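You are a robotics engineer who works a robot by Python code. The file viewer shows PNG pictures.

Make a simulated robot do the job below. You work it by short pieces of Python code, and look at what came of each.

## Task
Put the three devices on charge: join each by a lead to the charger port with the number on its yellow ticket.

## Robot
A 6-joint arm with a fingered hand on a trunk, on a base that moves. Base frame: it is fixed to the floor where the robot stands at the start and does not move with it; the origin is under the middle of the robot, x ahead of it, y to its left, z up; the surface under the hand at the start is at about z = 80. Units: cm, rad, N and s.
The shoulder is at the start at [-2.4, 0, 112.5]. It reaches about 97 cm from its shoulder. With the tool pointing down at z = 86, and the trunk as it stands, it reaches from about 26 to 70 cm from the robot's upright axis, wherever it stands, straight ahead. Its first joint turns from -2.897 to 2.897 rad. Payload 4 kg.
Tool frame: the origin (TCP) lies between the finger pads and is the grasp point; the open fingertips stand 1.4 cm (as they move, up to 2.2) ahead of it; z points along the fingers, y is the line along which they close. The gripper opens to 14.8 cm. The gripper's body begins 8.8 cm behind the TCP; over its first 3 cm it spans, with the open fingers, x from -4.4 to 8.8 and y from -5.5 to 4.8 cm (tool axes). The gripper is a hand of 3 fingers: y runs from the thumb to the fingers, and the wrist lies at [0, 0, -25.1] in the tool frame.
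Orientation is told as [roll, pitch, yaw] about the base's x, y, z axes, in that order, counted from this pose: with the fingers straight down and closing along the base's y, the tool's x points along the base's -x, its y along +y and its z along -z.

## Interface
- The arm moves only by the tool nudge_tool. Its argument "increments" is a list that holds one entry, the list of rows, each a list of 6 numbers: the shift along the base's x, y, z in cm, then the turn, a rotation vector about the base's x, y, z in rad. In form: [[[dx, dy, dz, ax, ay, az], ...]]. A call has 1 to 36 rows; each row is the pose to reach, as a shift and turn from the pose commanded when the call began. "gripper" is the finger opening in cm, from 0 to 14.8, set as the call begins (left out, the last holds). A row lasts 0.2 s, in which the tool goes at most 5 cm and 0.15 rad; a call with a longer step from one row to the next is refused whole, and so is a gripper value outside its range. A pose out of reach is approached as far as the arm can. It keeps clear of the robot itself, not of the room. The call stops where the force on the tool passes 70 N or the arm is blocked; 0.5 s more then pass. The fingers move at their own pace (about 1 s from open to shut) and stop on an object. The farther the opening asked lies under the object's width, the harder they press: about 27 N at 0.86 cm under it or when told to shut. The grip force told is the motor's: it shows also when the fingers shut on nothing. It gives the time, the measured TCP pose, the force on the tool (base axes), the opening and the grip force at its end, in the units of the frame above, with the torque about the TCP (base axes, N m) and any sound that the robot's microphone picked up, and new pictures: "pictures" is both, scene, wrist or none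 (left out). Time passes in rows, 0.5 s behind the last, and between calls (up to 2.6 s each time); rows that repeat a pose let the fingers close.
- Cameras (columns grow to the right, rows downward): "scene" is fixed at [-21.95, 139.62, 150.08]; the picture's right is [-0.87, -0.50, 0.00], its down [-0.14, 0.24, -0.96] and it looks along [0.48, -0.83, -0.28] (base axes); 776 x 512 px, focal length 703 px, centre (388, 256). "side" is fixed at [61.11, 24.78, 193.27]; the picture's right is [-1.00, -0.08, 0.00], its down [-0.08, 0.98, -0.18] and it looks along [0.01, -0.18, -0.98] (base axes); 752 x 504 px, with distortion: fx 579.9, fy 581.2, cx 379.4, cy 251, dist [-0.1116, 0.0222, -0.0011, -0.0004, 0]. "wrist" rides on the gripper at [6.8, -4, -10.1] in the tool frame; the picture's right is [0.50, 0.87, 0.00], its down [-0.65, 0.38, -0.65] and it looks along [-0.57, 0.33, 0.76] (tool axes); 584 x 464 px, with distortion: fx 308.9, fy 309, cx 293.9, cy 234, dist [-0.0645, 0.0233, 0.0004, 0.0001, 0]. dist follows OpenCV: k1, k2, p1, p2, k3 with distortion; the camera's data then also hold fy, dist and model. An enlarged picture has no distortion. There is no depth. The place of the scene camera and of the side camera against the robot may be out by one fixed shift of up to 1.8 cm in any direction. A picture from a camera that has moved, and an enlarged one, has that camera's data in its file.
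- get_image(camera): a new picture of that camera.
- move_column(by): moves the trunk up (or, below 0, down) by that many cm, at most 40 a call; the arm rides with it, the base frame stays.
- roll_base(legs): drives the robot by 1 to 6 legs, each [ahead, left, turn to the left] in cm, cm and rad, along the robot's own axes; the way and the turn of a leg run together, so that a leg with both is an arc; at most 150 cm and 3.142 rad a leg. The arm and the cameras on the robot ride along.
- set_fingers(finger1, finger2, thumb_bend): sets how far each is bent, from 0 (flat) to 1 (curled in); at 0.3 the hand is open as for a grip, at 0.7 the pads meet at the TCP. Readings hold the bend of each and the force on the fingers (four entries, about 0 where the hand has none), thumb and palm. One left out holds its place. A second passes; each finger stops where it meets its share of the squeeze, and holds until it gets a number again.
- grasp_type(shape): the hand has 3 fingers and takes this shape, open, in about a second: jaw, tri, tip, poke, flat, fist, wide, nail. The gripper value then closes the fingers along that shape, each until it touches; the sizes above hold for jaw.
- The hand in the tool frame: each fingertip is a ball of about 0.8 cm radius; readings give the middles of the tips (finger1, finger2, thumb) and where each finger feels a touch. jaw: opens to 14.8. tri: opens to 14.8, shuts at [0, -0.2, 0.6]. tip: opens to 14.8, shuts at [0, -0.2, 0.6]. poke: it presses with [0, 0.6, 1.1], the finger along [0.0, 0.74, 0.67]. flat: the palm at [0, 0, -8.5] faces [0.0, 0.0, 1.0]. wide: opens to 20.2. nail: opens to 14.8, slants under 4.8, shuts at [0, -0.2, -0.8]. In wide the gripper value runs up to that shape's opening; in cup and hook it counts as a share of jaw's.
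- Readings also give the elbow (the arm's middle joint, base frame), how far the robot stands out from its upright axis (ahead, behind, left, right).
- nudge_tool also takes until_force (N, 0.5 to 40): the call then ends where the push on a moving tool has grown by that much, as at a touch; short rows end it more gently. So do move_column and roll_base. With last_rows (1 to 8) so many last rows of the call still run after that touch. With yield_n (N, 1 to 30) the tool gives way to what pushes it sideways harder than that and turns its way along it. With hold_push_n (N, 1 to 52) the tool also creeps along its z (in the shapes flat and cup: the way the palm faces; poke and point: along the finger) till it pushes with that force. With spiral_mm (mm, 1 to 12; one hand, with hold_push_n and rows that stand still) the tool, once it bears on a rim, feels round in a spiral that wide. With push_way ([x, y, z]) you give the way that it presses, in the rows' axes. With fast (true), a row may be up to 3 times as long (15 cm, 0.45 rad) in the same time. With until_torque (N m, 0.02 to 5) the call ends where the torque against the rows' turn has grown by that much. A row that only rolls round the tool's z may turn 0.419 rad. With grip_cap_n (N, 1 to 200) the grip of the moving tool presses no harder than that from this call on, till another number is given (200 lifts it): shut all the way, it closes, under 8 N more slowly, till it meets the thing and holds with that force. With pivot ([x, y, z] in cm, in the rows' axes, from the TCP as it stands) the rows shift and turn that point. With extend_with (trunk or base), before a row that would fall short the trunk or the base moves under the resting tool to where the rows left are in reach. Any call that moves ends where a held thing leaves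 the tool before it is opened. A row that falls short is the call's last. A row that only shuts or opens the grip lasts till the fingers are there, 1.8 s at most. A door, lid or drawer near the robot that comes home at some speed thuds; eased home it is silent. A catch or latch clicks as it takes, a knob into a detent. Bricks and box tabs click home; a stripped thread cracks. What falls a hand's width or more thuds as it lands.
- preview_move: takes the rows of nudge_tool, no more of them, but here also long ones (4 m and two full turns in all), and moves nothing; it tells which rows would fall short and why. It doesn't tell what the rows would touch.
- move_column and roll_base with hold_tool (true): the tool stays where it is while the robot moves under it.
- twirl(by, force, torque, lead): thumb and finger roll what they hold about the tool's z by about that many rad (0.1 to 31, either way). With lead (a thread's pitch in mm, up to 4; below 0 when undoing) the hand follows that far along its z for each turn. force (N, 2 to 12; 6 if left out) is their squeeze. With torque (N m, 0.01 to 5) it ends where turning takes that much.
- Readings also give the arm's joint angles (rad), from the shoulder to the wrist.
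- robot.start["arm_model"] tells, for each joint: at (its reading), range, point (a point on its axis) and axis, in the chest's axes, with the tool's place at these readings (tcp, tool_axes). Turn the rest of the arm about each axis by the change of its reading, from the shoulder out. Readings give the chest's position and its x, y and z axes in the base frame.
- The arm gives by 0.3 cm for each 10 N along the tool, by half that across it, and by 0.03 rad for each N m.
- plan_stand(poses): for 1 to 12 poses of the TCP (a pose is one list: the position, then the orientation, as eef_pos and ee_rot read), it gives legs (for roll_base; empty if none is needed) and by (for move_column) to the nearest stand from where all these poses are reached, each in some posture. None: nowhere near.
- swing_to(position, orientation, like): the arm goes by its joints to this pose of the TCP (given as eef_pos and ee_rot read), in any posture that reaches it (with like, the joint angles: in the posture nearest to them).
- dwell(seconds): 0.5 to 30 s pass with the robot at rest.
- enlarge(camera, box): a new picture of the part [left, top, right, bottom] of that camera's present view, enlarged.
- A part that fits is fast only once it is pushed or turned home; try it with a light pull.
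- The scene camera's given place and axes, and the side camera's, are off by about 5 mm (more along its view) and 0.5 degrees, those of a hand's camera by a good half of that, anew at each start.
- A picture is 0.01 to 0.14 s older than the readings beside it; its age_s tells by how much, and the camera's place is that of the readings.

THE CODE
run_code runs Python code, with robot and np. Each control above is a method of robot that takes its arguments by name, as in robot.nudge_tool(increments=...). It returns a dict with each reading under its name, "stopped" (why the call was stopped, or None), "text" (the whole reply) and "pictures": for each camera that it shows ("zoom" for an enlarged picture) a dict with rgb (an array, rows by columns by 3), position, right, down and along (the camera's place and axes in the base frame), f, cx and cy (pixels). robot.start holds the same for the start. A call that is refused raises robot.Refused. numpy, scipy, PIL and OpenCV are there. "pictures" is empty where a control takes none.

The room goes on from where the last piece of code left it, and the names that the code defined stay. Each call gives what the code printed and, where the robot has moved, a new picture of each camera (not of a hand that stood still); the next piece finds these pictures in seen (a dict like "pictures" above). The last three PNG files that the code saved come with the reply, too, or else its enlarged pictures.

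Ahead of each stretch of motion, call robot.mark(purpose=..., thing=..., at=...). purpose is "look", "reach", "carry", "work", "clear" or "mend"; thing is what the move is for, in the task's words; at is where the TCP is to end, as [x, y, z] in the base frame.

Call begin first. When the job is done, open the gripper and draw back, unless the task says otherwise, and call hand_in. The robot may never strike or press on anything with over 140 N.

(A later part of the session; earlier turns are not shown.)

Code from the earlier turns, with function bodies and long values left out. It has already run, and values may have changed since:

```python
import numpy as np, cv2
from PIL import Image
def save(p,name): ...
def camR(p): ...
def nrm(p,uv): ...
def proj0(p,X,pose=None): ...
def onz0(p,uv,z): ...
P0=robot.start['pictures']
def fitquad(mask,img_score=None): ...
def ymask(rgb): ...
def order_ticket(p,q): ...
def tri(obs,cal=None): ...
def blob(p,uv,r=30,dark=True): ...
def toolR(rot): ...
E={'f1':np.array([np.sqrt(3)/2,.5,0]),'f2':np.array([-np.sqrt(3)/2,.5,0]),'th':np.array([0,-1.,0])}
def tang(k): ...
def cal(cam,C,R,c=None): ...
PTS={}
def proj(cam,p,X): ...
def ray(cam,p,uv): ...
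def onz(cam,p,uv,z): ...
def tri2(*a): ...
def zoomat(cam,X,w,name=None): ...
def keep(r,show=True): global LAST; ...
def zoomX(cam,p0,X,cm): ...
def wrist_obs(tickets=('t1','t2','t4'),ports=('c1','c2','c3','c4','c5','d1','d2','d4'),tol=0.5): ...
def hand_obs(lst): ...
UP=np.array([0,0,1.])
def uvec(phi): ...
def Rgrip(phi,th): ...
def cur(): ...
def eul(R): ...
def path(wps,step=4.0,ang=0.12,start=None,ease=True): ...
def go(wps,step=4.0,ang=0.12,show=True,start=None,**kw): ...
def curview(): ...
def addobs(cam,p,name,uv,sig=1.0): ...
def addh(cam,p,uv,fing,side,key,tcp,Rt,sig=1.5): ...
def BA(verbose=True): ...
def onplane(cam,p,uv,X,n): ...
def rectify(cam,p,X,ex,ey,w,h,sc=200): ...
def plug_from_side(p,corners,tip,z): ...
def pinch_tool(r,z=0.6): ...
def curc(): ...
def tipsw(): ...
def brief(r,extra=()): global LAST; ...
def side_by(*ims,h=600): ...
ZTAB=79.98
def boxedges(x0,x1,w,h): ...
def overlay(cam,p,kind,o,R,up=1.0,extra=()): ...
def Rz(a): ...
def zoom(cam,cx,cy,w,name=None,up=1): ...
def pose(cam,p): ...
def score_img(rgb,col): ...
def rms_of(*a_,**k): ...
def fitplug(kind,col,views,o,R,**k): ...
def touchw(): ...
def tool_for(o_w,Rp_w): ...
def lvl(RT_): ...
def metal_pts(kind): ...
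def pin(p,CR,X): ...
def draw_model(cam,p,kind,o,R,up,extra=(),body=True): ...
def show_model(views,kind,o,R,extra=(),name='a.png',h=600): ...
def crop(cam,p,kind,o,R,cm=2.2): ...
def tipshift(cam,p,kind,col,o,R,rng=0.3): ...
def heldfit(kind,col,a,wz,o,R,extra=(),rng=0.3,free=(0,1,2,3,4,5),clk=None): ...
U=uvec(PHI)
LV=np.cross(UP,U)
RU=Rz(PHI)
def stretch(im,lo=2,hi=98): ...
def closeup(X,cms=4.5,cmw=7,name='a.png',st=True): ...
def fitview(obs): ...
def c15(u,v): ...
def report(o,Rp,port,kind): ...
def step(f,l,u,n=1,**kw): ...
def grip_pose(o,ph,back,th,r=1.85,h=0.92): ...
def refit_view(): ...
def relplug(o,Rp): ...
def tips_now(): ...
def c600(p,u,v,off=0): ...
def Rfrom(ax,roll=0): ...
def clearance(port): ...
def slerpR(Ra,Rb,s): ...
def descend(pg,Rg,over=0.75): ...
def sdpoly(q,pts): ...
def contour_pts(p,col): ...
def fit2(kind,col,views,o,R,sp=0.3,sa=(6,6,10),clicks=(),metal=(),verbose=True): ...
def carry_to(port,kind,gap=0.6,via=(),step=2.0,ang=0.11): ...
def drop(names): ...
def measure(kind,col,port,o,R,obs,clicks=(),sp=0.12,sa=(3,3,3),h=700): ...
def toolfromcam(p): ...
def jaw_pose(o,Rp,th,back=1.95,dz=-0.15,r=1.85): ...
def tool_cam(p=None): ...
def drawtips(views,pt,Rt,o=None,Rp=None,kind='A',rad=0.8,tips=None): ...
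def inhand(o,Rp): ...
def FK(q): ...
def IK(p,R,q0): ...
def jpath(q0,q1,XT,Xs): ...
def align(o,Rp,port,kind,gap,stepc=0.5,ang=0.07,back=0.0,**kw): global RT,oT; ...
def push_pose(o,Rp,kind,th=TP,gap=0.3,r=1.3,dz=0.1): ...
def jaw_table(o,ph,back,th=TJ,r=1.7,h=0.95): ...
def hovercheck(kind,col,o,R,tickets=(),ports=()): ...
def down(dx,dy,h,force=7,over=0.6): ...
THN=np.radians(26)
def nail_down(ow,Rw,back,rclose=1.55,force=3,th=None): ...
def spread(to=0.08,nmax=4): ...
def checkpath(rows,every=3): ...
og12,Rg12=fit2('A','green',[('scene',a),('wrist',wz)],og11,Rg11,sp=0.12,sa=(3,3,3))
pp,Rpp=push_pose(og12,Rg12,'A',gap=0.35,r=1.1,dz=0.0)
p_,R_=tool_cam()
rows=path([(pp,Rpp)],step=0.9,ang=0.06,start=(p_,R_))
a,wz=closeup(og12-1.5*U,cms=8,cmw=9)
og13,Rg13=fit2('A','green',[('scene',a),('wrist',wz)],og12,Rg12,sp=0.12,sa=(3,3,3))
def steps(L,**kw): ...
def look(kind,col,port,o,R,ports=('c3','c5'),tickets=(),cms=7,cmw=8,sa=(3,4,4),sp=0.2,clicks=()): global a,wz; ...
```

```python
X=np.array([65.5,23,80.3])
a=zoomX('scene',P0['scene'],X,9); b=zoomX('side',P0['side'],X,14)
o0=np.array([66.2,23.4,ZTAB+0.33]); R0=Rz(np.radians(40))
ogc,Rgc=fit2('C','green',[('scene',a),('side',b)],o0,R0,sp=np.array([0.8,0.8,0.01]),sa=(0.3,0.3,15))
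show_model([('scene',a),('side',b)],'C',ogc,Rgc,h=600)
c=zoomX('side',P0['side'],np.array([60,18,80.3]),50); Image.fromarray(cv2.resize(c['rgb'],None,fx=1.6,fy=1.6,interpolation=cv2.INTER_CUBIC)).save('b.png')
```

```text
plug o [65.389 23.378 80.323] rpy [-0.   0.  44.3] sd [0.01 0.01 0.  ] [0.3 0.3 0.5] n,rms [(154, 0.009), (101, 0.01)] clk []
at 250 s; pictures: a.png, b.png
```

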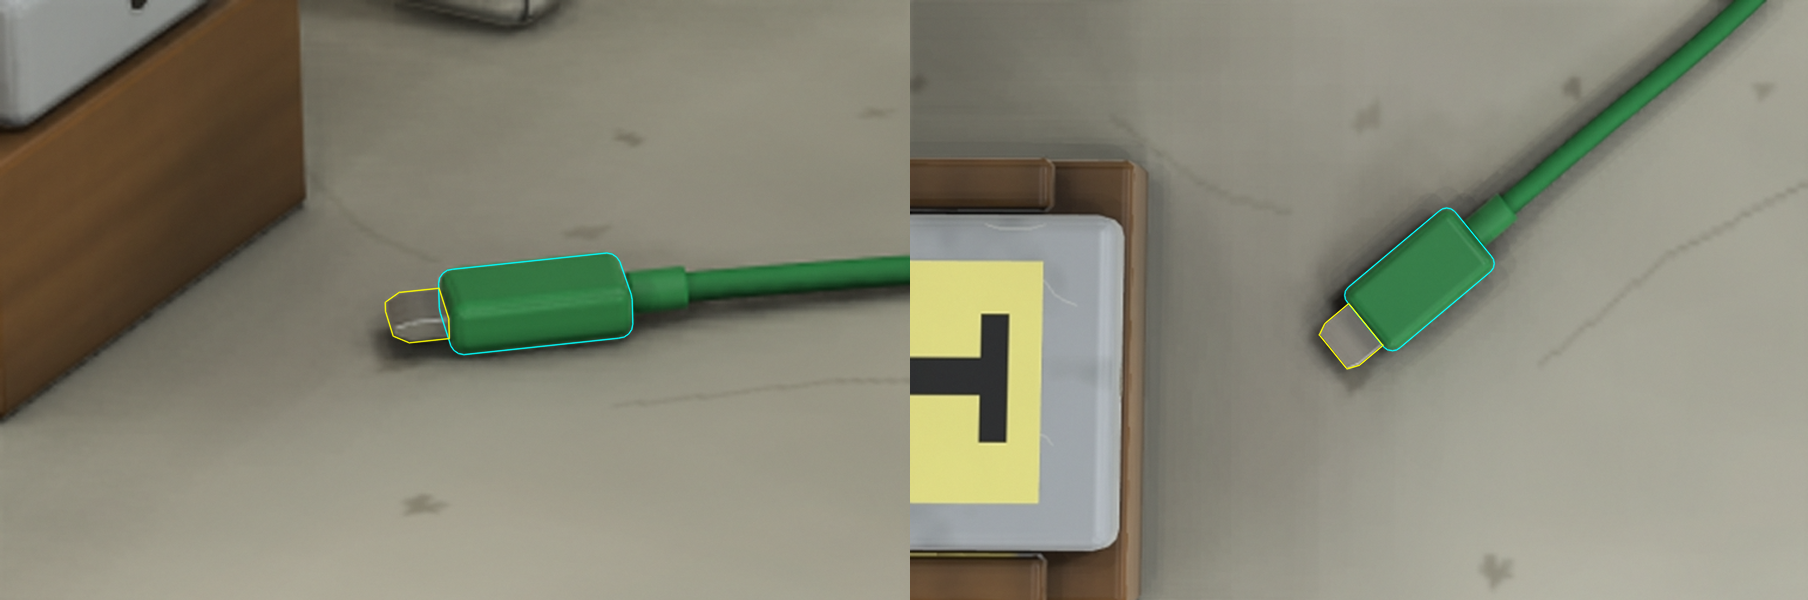

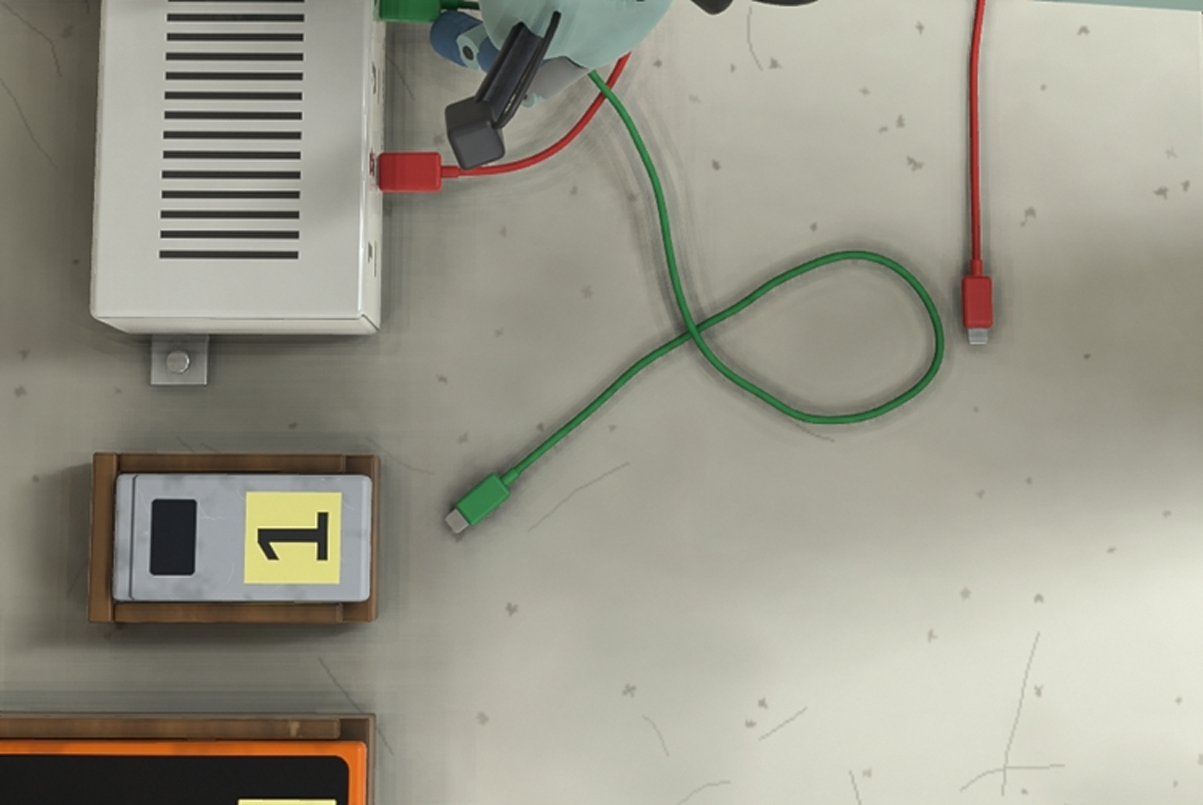

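```python
p_,R_=cur()
robot.mark(purpose='clear',thing='green lead plug seated in charger port 4',at=[float(v) for v in p_-2.6*U+3.6*UP+0.6*LV])
rows=path([(p_-1.3*U+0.15*UP,R_),(p_-2.0*U+1.6*UP,R_),(p_-2.6*U+3.6*UP+0.6*LV,R_)],step=1.3,ang=0.1,ease=False)
rows=[list(0.45*np.array(rows[0]))]+rows
print(len(rows)); brief(robot.nudge_tool(increments=[rows]))
ph=np.radians(44.3)
pg,Rg=grip_pose(ogc,ph,1.75,THN,r=1.7,h=0.95)
robot.mark(purpose='reach',thing='green lead: its small plug on the table',at=[float(v) for v in pg])
p_,R_=cur()
e0=np.array([0.17,-0.02,0.05])
rows=path([(np.array([63.5,12,89.0]),slerpR(R_,Rg,0.45)),(pg-e0+[-0.6,-1.0,6.0],slerpR(R_,Rg,0.92)),(pg-e0+[0,0,2.0],Rg)],step=3.0,ang=0.1)
print(len(rows)); ok=checkpath(rows)
```

```text
5
{'t': 251.3, 'eef_pos': [67.05, 2.12, 85.33], 'ee_rot': [0.282, 0.449, -2.472], 'contact_force': [1.1, -0.6, 0.1], 'wrist_torque': [0.02, 0.01, -0.02], 'gripper_force': 0.1, 'bend': [0.03, 0.68, 0.68], 'finger forces': [0.0, 0.0, 0.0, 0.1, 0.0, 0.0], 'fingertips': [[9.72, 5.54, -1.3], [-0.98, 0.5, 0.64], [-0.04, -1.08, 0.48]], 'stopped': 'stopped in row 4: the held thing left the tool; the commanded pose is now the measured one'}
  >> stopped in row 4: the held thing left the tool; the commanded pose is now the measured one
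11
wrist [[0.39, 0.39, 0.48], [0.36, 0.48, 0.42], [0.34, 0.54, 0.33], [0.42, 0.51, 0.14]] min|q5| 0.3851299199292925 max dq 0.08556936513621236
every row is in reach
fingertips at the last pose, as now bent (base frame): [[71.6, 29.6, 88.5], [65.2, 22.1, 81.6], [63.9, 23.5, 81.8]]
at 251 s; pictures: scene, wrist, side
```

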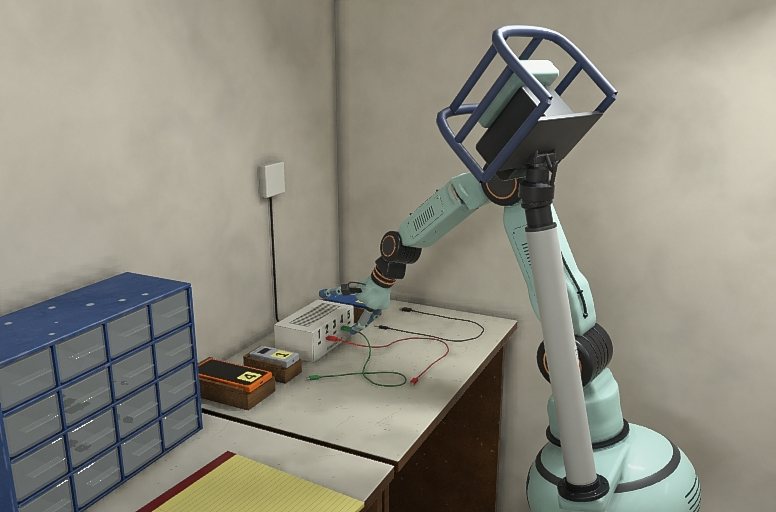

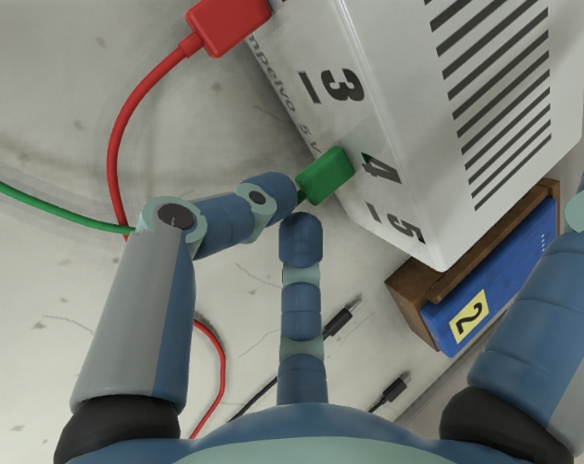

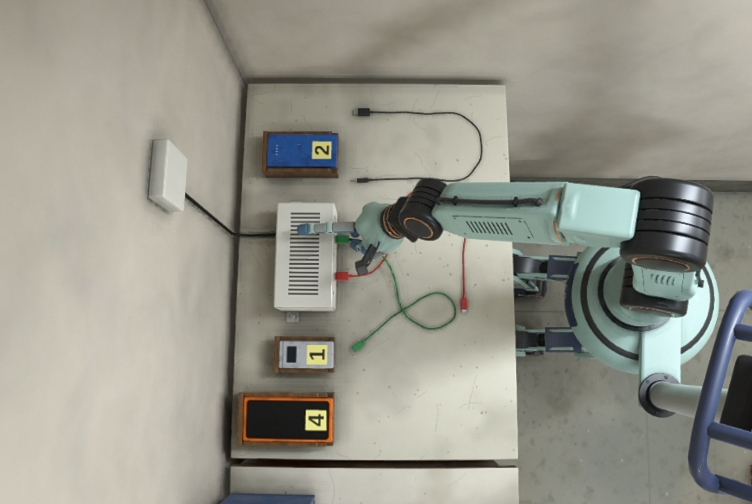

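```python
p_,R_=cur()
robot.mark(purpose='clear',thing='green lead plug seated in charger port 4',at=[float(v) for v in p_-1.8*U+3.2*UP+0.6*LV])
rows=path([(p_-0.7*U+1.1*UP,R_),(p_-1.8*U+3.2*UP+0.6*LV,R_)],step=1.3,ang=0.1,ease=False)
r=brief(robot.nudge_tool(increments=[rows]))
if not r['stopped']:
    robot.mark(purpose='reach',thing='green lead: its small plug on the table',at=[float(v) for v in pg])
    p_,R_=cur()
    rows=path([(np.array([63.5,12,89.0]),slerpR(R_,Rg,0.45)),(pg-e0+[-0.6,-1.0,6.0],slerpR(R_,Rg,0.92)),(pg-e0+[0,0,2.2],Rg)],step=2.8,ang=0.1)
    print(len(rows))
    if checkpath(rows):
        brief(robot.nudge_tool(increments=[rows],gripper=2.4),('shape','gripper_width'))
        a,wz=closeup(ogc-0.8*uvec(ph),cms=10,cmw=9)
```

```text
{'t': 252.2, 'eef_pos': [65.17, 2.76, 88.61], 'ee_rot': [0.283, 0.451, -2.473], 'contact_force': [0.5, 0.2, 0.2], 'wrist_torque': [0.04, -0.01, -0.01], 'gripper_force': 0.0, 'bend': [0.03, 0.68, 0.68], 'finger forces': [0.1, 0.1, 0.0, 0.0, 0.0, 0.0], 'fingertips': [[9.72, 5.54, -1.3], [-0.98, 0.5, 0.64], [-0.04, -1.22, 0.61]]}
11
wrist [[0.34, 0.44, 0.54], [0.36, 0.5, 0.41], [0.34, 0.55, 0.31], [0.42, 0.52, 0.13]] min|q5| 0.4392384850150366 max dq 0.08008388862720128
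every row is in reach
fingertips at the last pose, as now bent (base frame): [[71.6, 29.5, 88.6], [65.3, 22.0, 81.8], [63.9, 23.4, 81.8]]
{'t': 254.9, 'eef_pos': [64.54, 22.98, 82.51], 'ee_rot': [0.238, 0.389, -1.799], 'contact_force': [-0.8, -0.1, -0.3], 'wrist_torque': [0.03, -0.02, 0.0], 'gripper_force': 0.0, 'bend': [0.71, 0.71, 0.56], 'finger forces': [0.1, 0.0, 0.0, 0.1, 0.0, 0.1], 'fingertips': [[1.46, 0.87, -0.84], [-1.4, 0.96, -0.87], [0.01, -2.1, -0.85]], 'shape': 'nail', 'gripper_width': 2.45}
at 255 s; pictures: scene, wrist, side, s.png, w.png
```

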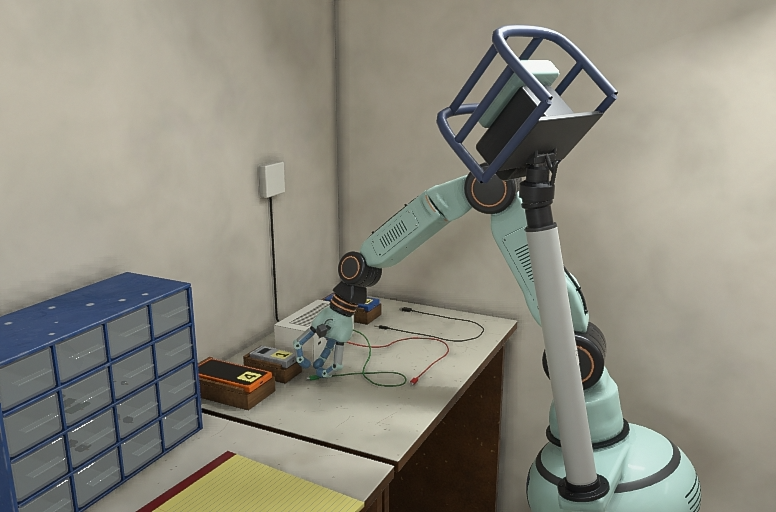

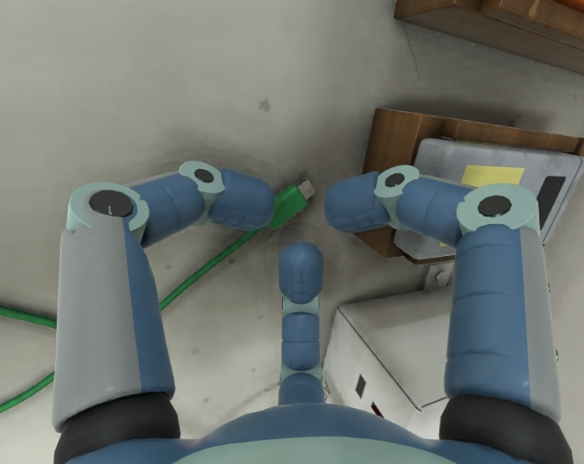

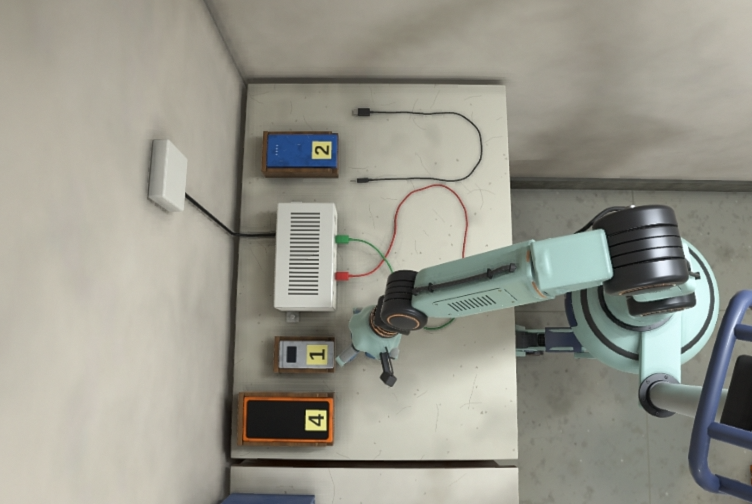

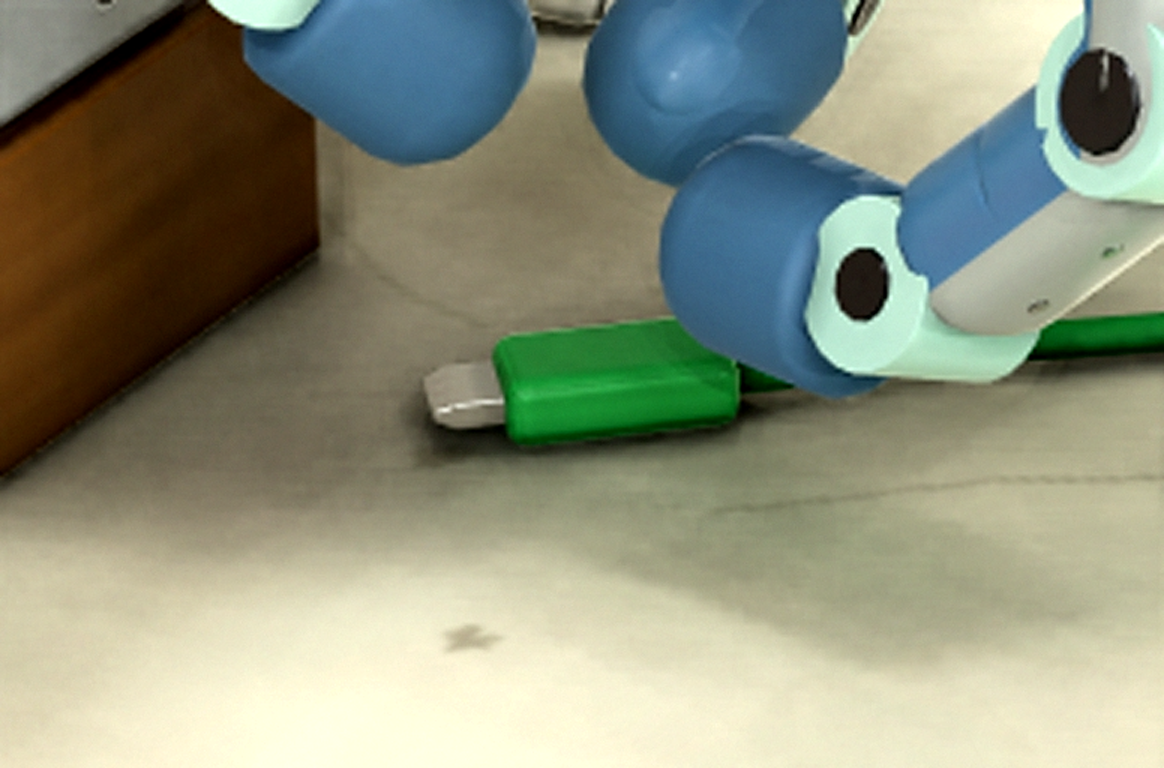

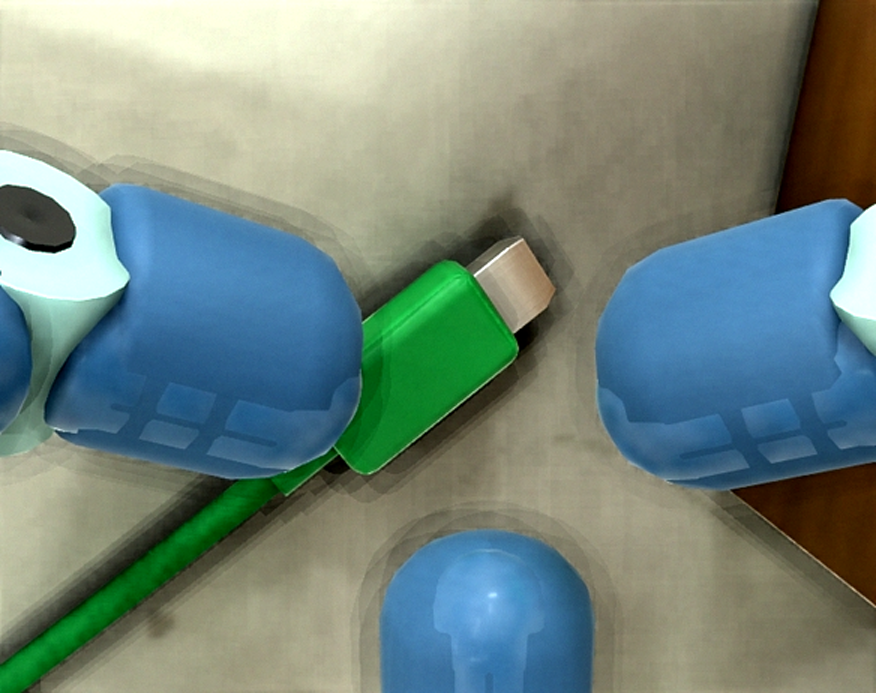

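```python
ow,Rw=hovercheck('C','green',ogc,Rgc,(),('c1',))
show_model([('scene',a),('wrist',wz)],'C',ow,Rw,h=600)
p_,R_=tool_cam(); print(p_,cur()[0])
for nm,X in dict(j3=E['f1']*3.9+[0,0,-1.45],j2=E['f1']*5.6+[0,0,-4.0]).items(): print(nm,p_+R_@X)
c=zoomX('scene',P0['scene'],np.array([67,24,84]),18); Image.fromarray(cv2.resize(c['rgb'],None,fx=1.5,fy=1.5,interpolation=cv2.INTER_CUBIC)).save('b.png')
```

```text
[('c1', array([-0.07,  0.03]), np.float64(1.06))]
view e [ 0.058  0.036  0.014 -0.     0.     0.   ] res [ 0.001 -0.001]
plug o [65.331 23.41  80.323] rpy [-0.   0.  44.6] sd [0.02 0.01 0.01] [0.3 0.3 0.8] n,rms [(88, 0.007)] clk []
wrist-fixed diff [-0.019  0.063 -0.   ]
tips [[0.44, 0.33, 3.74], [-1.77, -1.16, 2.7], [-2.02, 2.2, 2.55]]
hand rel [  0.1 -26.   -0.4]
[64.562 23.167 82.566] [64.54 22.98 82.51]
j3 [66.621 25.17  85.576]
j2 [66.918 25.457 88.613]
at 255 s; pictures: a.png, b.png
```

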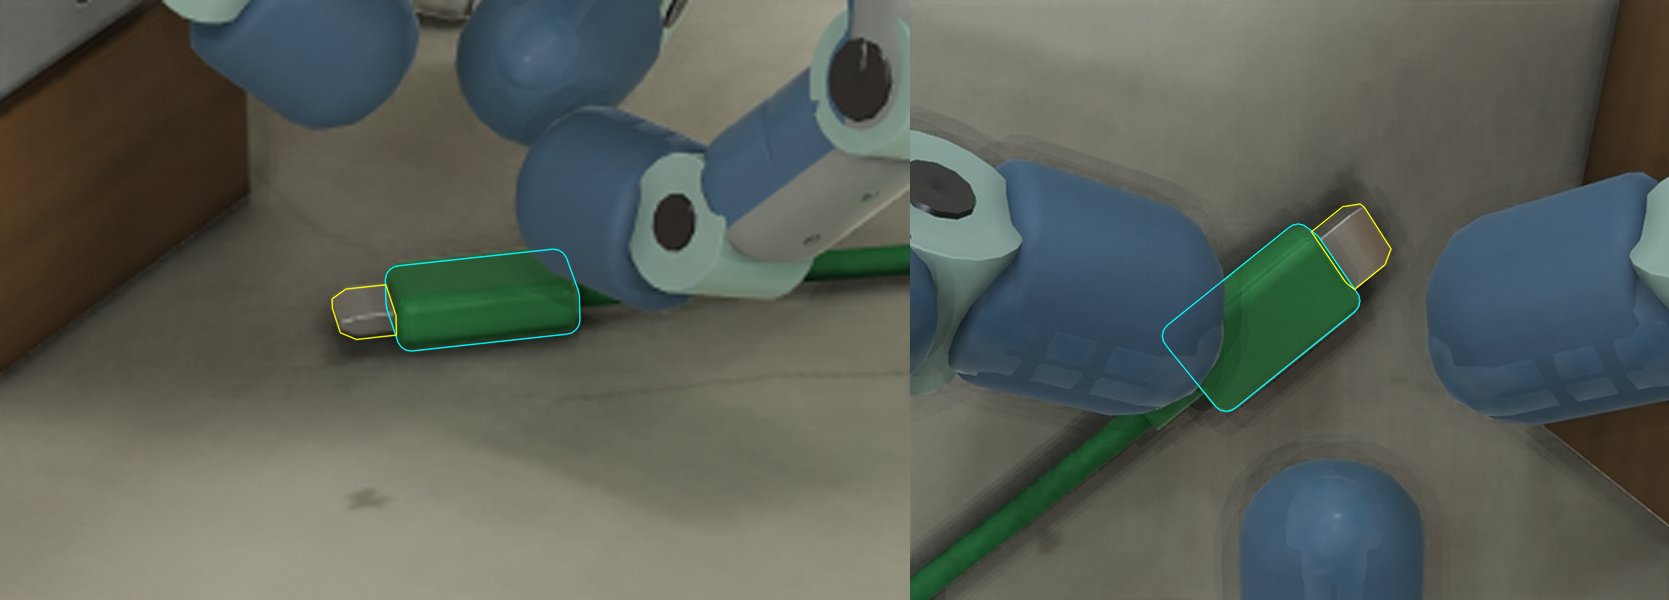

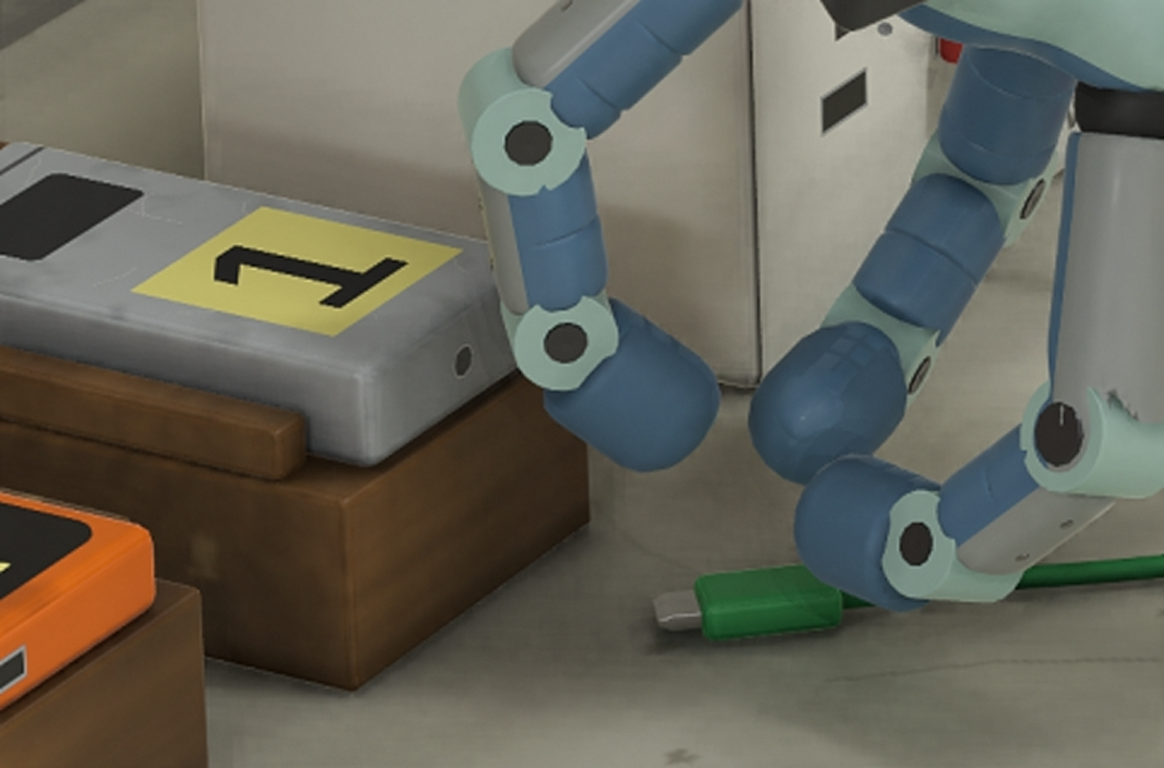

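```python
r=nail_down(ow,Rw,back=1.65,rclose=1.35)
a,wz=closeup(ogc-0.8*uvec(ph),cms=8,cmw=8)
ow2,Rw2=hovercheck('C','green',ogc,Rgc,(),('c1',))
```

```text
{'t': 257.3, 'eef_pos': [65.16, 22.52, 80.57], 'ee_rot': [0.236, 0.388, -1.791], 'contact_force': [0.0, -0.2, 1.9], 'wrist_torque': [0.02, 0.01, 0.01], 'gripper_force': 0.1, 'bend': [0.69, 0.69, 0.57], 'finger forces': [0.0, 0.6, 0.0, 0.0, 0.9, 0.1], 'fingertips': [[1.71, 1.01, -0.81], [-1.69, 0.97, -0.74], [0.05, -2.03, -0.76]], 'touch': [None, [-2.23, 0.79, -0.05], [-0.5, -2.25, -0.16]], 'stopped': "stopped in row 9: the force on the tool changed by as much as was asked; the commanded pose now lies on the row's line, as far along as the tool got"}
[('c1', 'no')]
no points in this view
plug o [65.391 23.173 80.323] rpy [-0.   0.1 45.5] sd [0.02 0.02 0.01] [0.3 0.3 1.6] n,rms [(35, 0.009)] clk []
wrist-fixed diff [-0.141 -0.148 -0.   ]
tips [[0.8, -0.27, 1.89], [-1.86, -1.9, 0.52], [-1.82, 1.57, 0.55]]
touch [[-2.06, -2.01, -0.34], [-2.08, 1.49, -0.24]]
hand rel [  0.1 -25.9  -0.8]
at 257 s; pictures: scene, wrist, side, s.png, w.png
```

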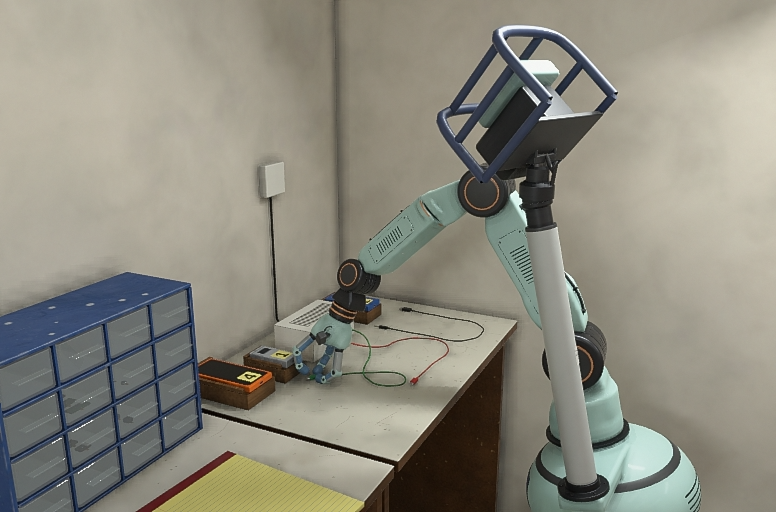

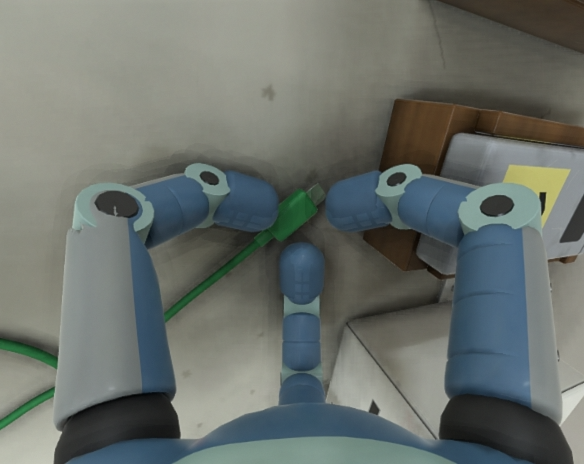

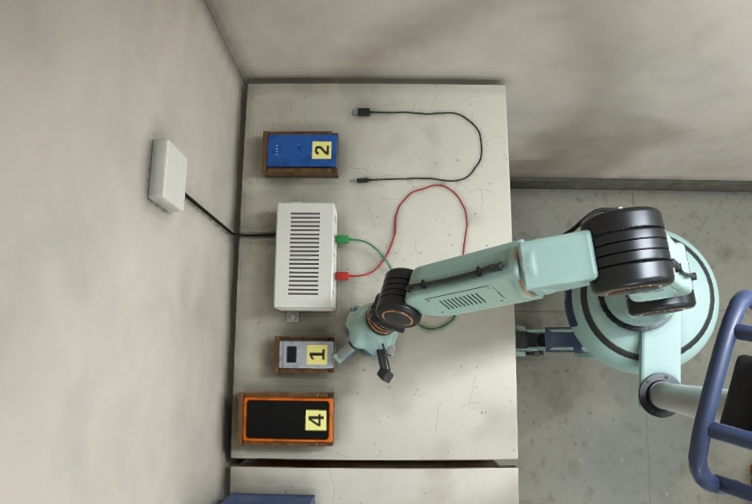

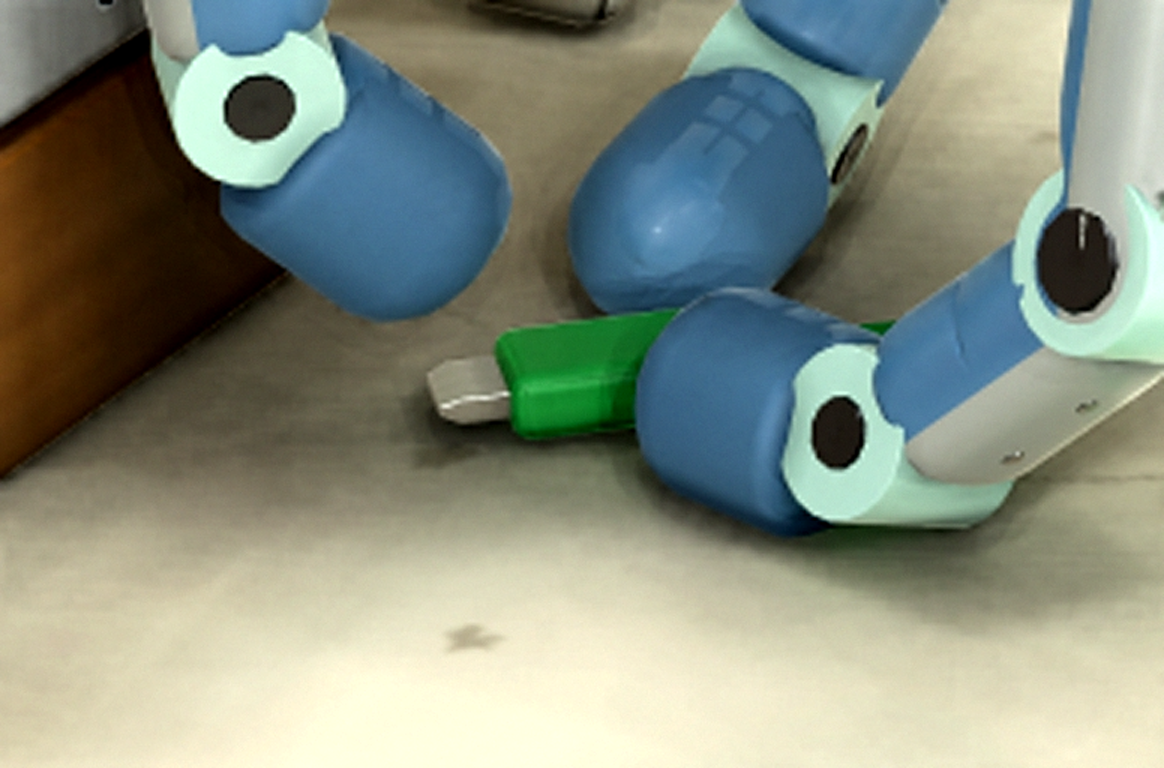

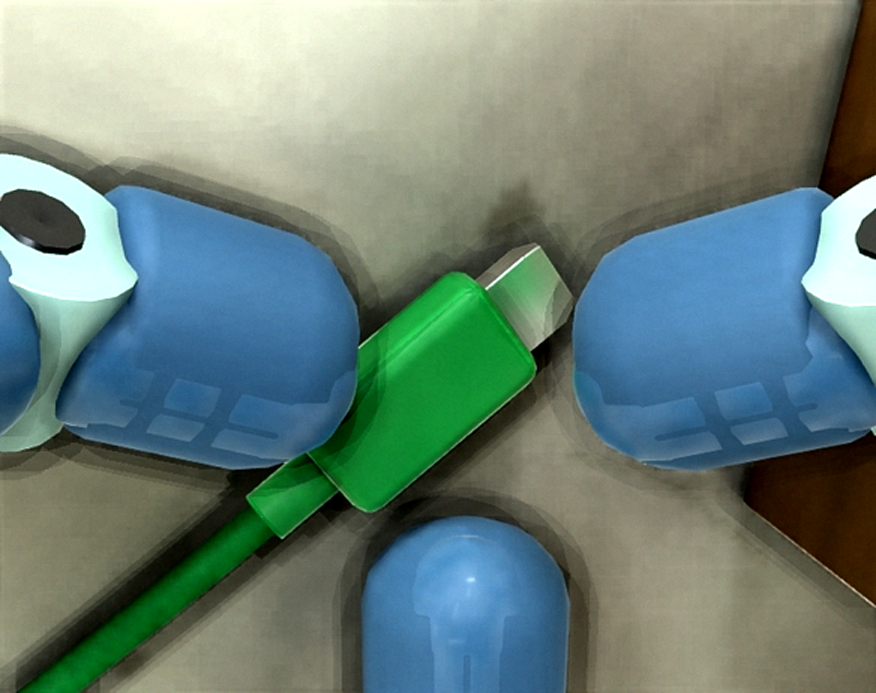

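```python
r=brief(robot.nudge_tool(increments=[[[0]*6]*5],gripper=0,grip_cap_n=7,hold_push_n=5,push_way=[0,0,-1]),('gripper_width',))
a,wz=closeup(ogc-0.8*uvec(ph),cms=8,cmw=8)
og,Rgp=fit2('C','green',[('scene',a),('wrist',wz)],ogc,Rgc,sp=0.25,sa=(8,8,8)); inhand(og,Rgp)
show_model([('scene',a),('wrist',wz)],'C',og,Rgp,h=600)
```

```text
{'t': 259.6, 'eef_pos': [65.05, 22.41, 80.44], 'ee_rot': [0.236, 0.388, -1.791], 'contact_force': [-0.4, 1.0, 5.3], 'mean force': [-0.15, 0.88, 4.44], 'wrist_torque': [-0.02, 0.08, 0.01], 'gripper_force': 7.4, 'bend': [0.77, 0.72, 0.6], 'finger forces': [2.2, 7.5, 0.0, 0.0, 9.8, 0.0], 'fingertips': [[0.29, 0.19, -1.24], [-1.08, 0.93, -0.8], [0.04, -1.41, -0.86]], 'touch': [[-0.36, -0.09, -0.49], [-0.88, 0.2, -0.19], [-0.5, -1.18, -0.16]], 'gripper_width': 0.91}
plug o [65.489 23.034 80.316] rpy [-0.4  3.5 44.9] sd [0.04 0.08 0.11] [7.8 6.2 5.1] n,rms [(15, 0.021), (22, 0.017)] clk []
tips [[-0.99, -0.08, 1.32], [-1.49, -1.39, 0.53], [-1.69, 1.19, 0.51]]
touch [[-1.24, -0.15, 0.33], [-1.36, -0.66, -0.09], [-1.65, 0.73, -0.28]]
hand rel [  0.6 -29.4  -0.4]
at 260 s; pictures: scene, wrist, side, s.png, w.png, a.png
```

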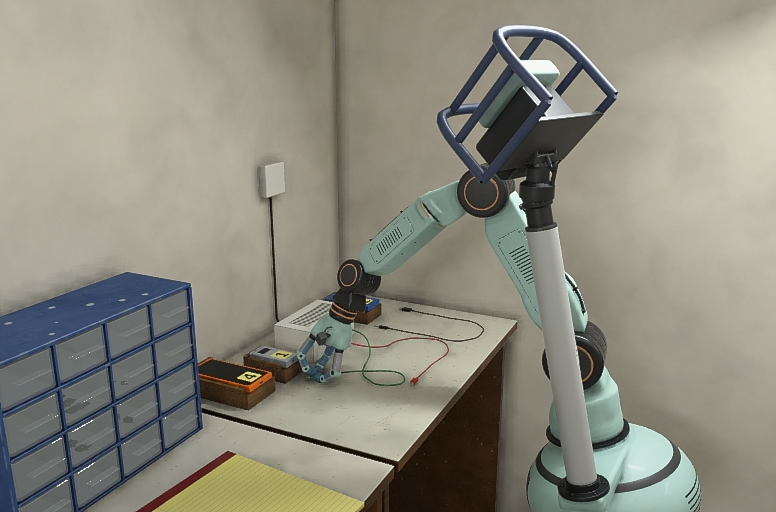

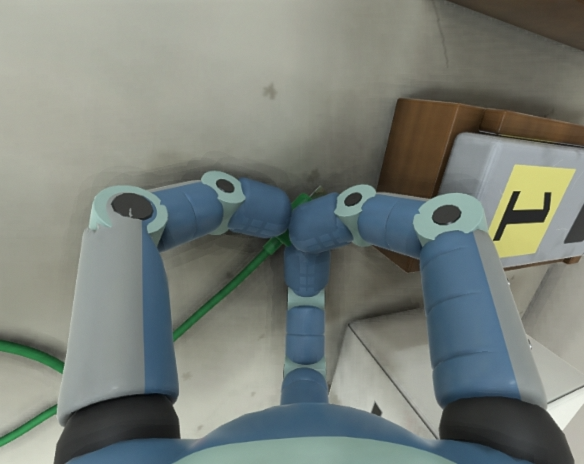

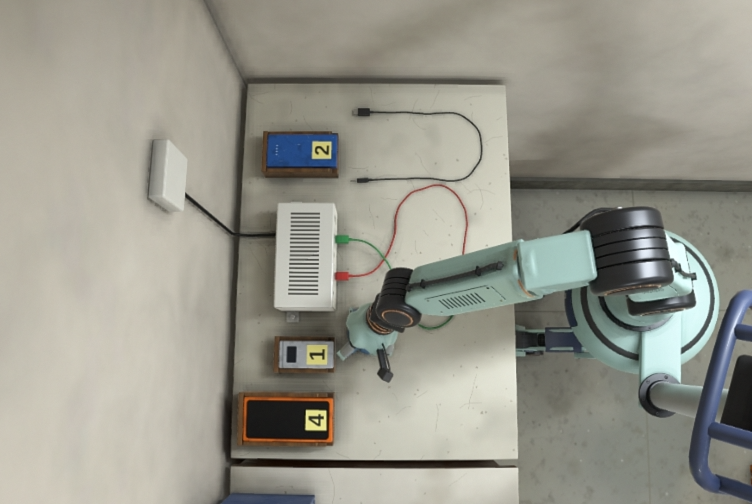

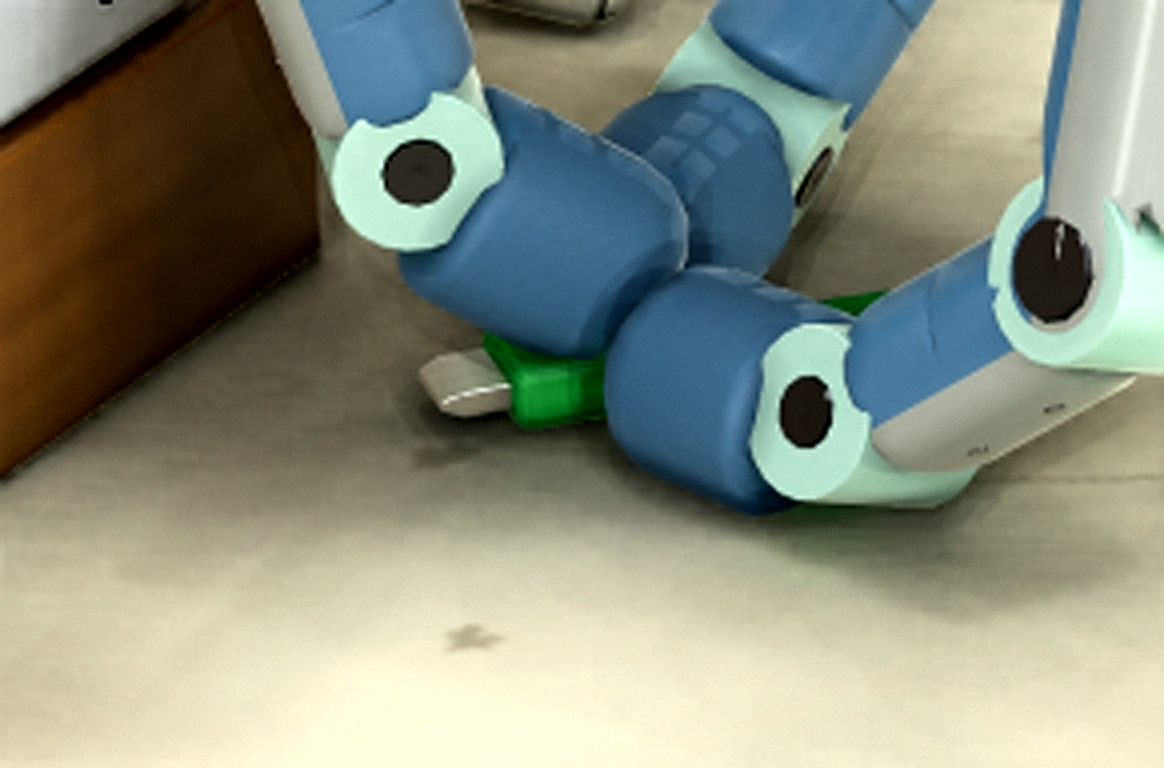

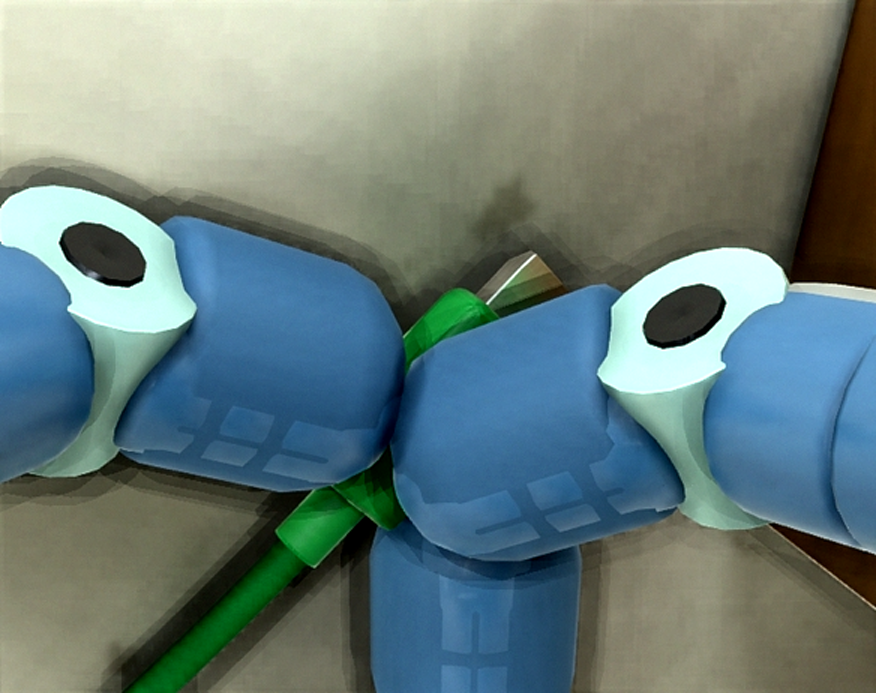

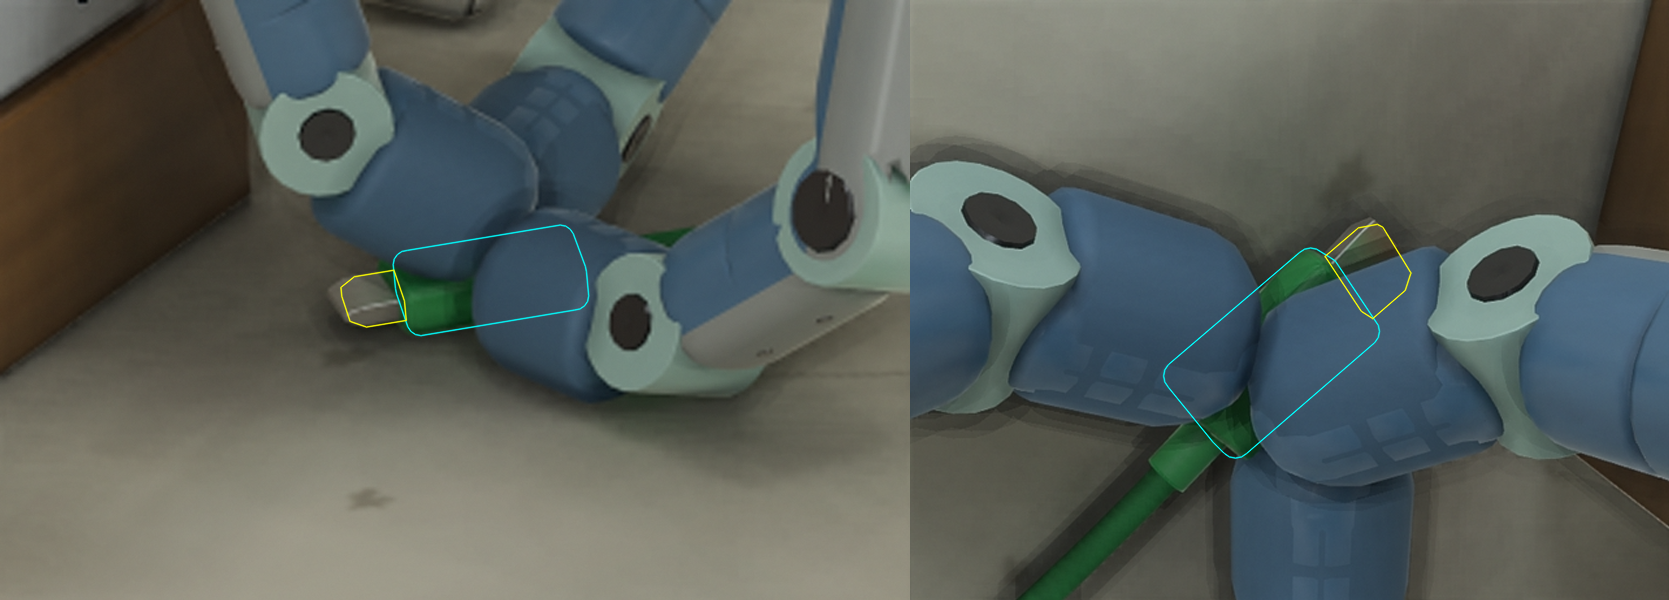

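```python
r=brief(robot.set_fingers(finger1=0.6),('gripper_width',))
a,wz=closeup(ogc-0.8*uvec(ph),cms=8,cmw=8)
og,Rgp=fit2('C','green',[('scene',a),('wrist',wz)],ogc,Rgc,sp=0.25,sa=(8,8,8)); inhand(og,Rgp)
show_model([('scene',a),('wrist',wz)],'C',og,Rgp,h=600)
```

```text
{'t': 260.5, 'eef_pos': [65.1, 22.4, 80.44], 'ee_rot': [0.236, 0.388, -1.791], 'contact_force': [0.5, 0.2, 6.2], 'mean force': [0.51, 0.65, 5.24], 'wrist_torque': [0.01, 0.05, 0.03], 'gripper_force': 9.0, 'bend': [0.74, 0.72, 0.59], 'finger forces': [2.2, 7.3, 0.1, 0.0, 9.2, 0.1], 'fingertips': [[0.76, 0.59, -0.87], [-1.08, 0.93, -0.8], [0.03, -1.55, -0.98]], 'touch': [[0.36, 0.14, -0.11], [-0.9, 0.29, -0.14], [-0.56, -1.21, -0.24]], 'gripper_width': 0.63}
plug o [65.47  23.016 80.323] rpy [-0.4  3.  43.2] sd [0.05 0.09 0.11] [7.8 6.  5.9] n,rms [(16, 0.017), (17, 0.013)] clk []
tips [[-0.21, -0.23, 1.29], [-1.39, -1.47, 0.53], [-1.8, 1.22, 0.57]]
touch [[-0.35, -0.04, 0.35], [-1.24, -0.82, -0.12], [-1.73, 0.64, -0.24]]
hand rel [  0.5 -28.8   1.3]
at 261 s; pictures: scene, wrist, side, s.png, w.png, a.png
```

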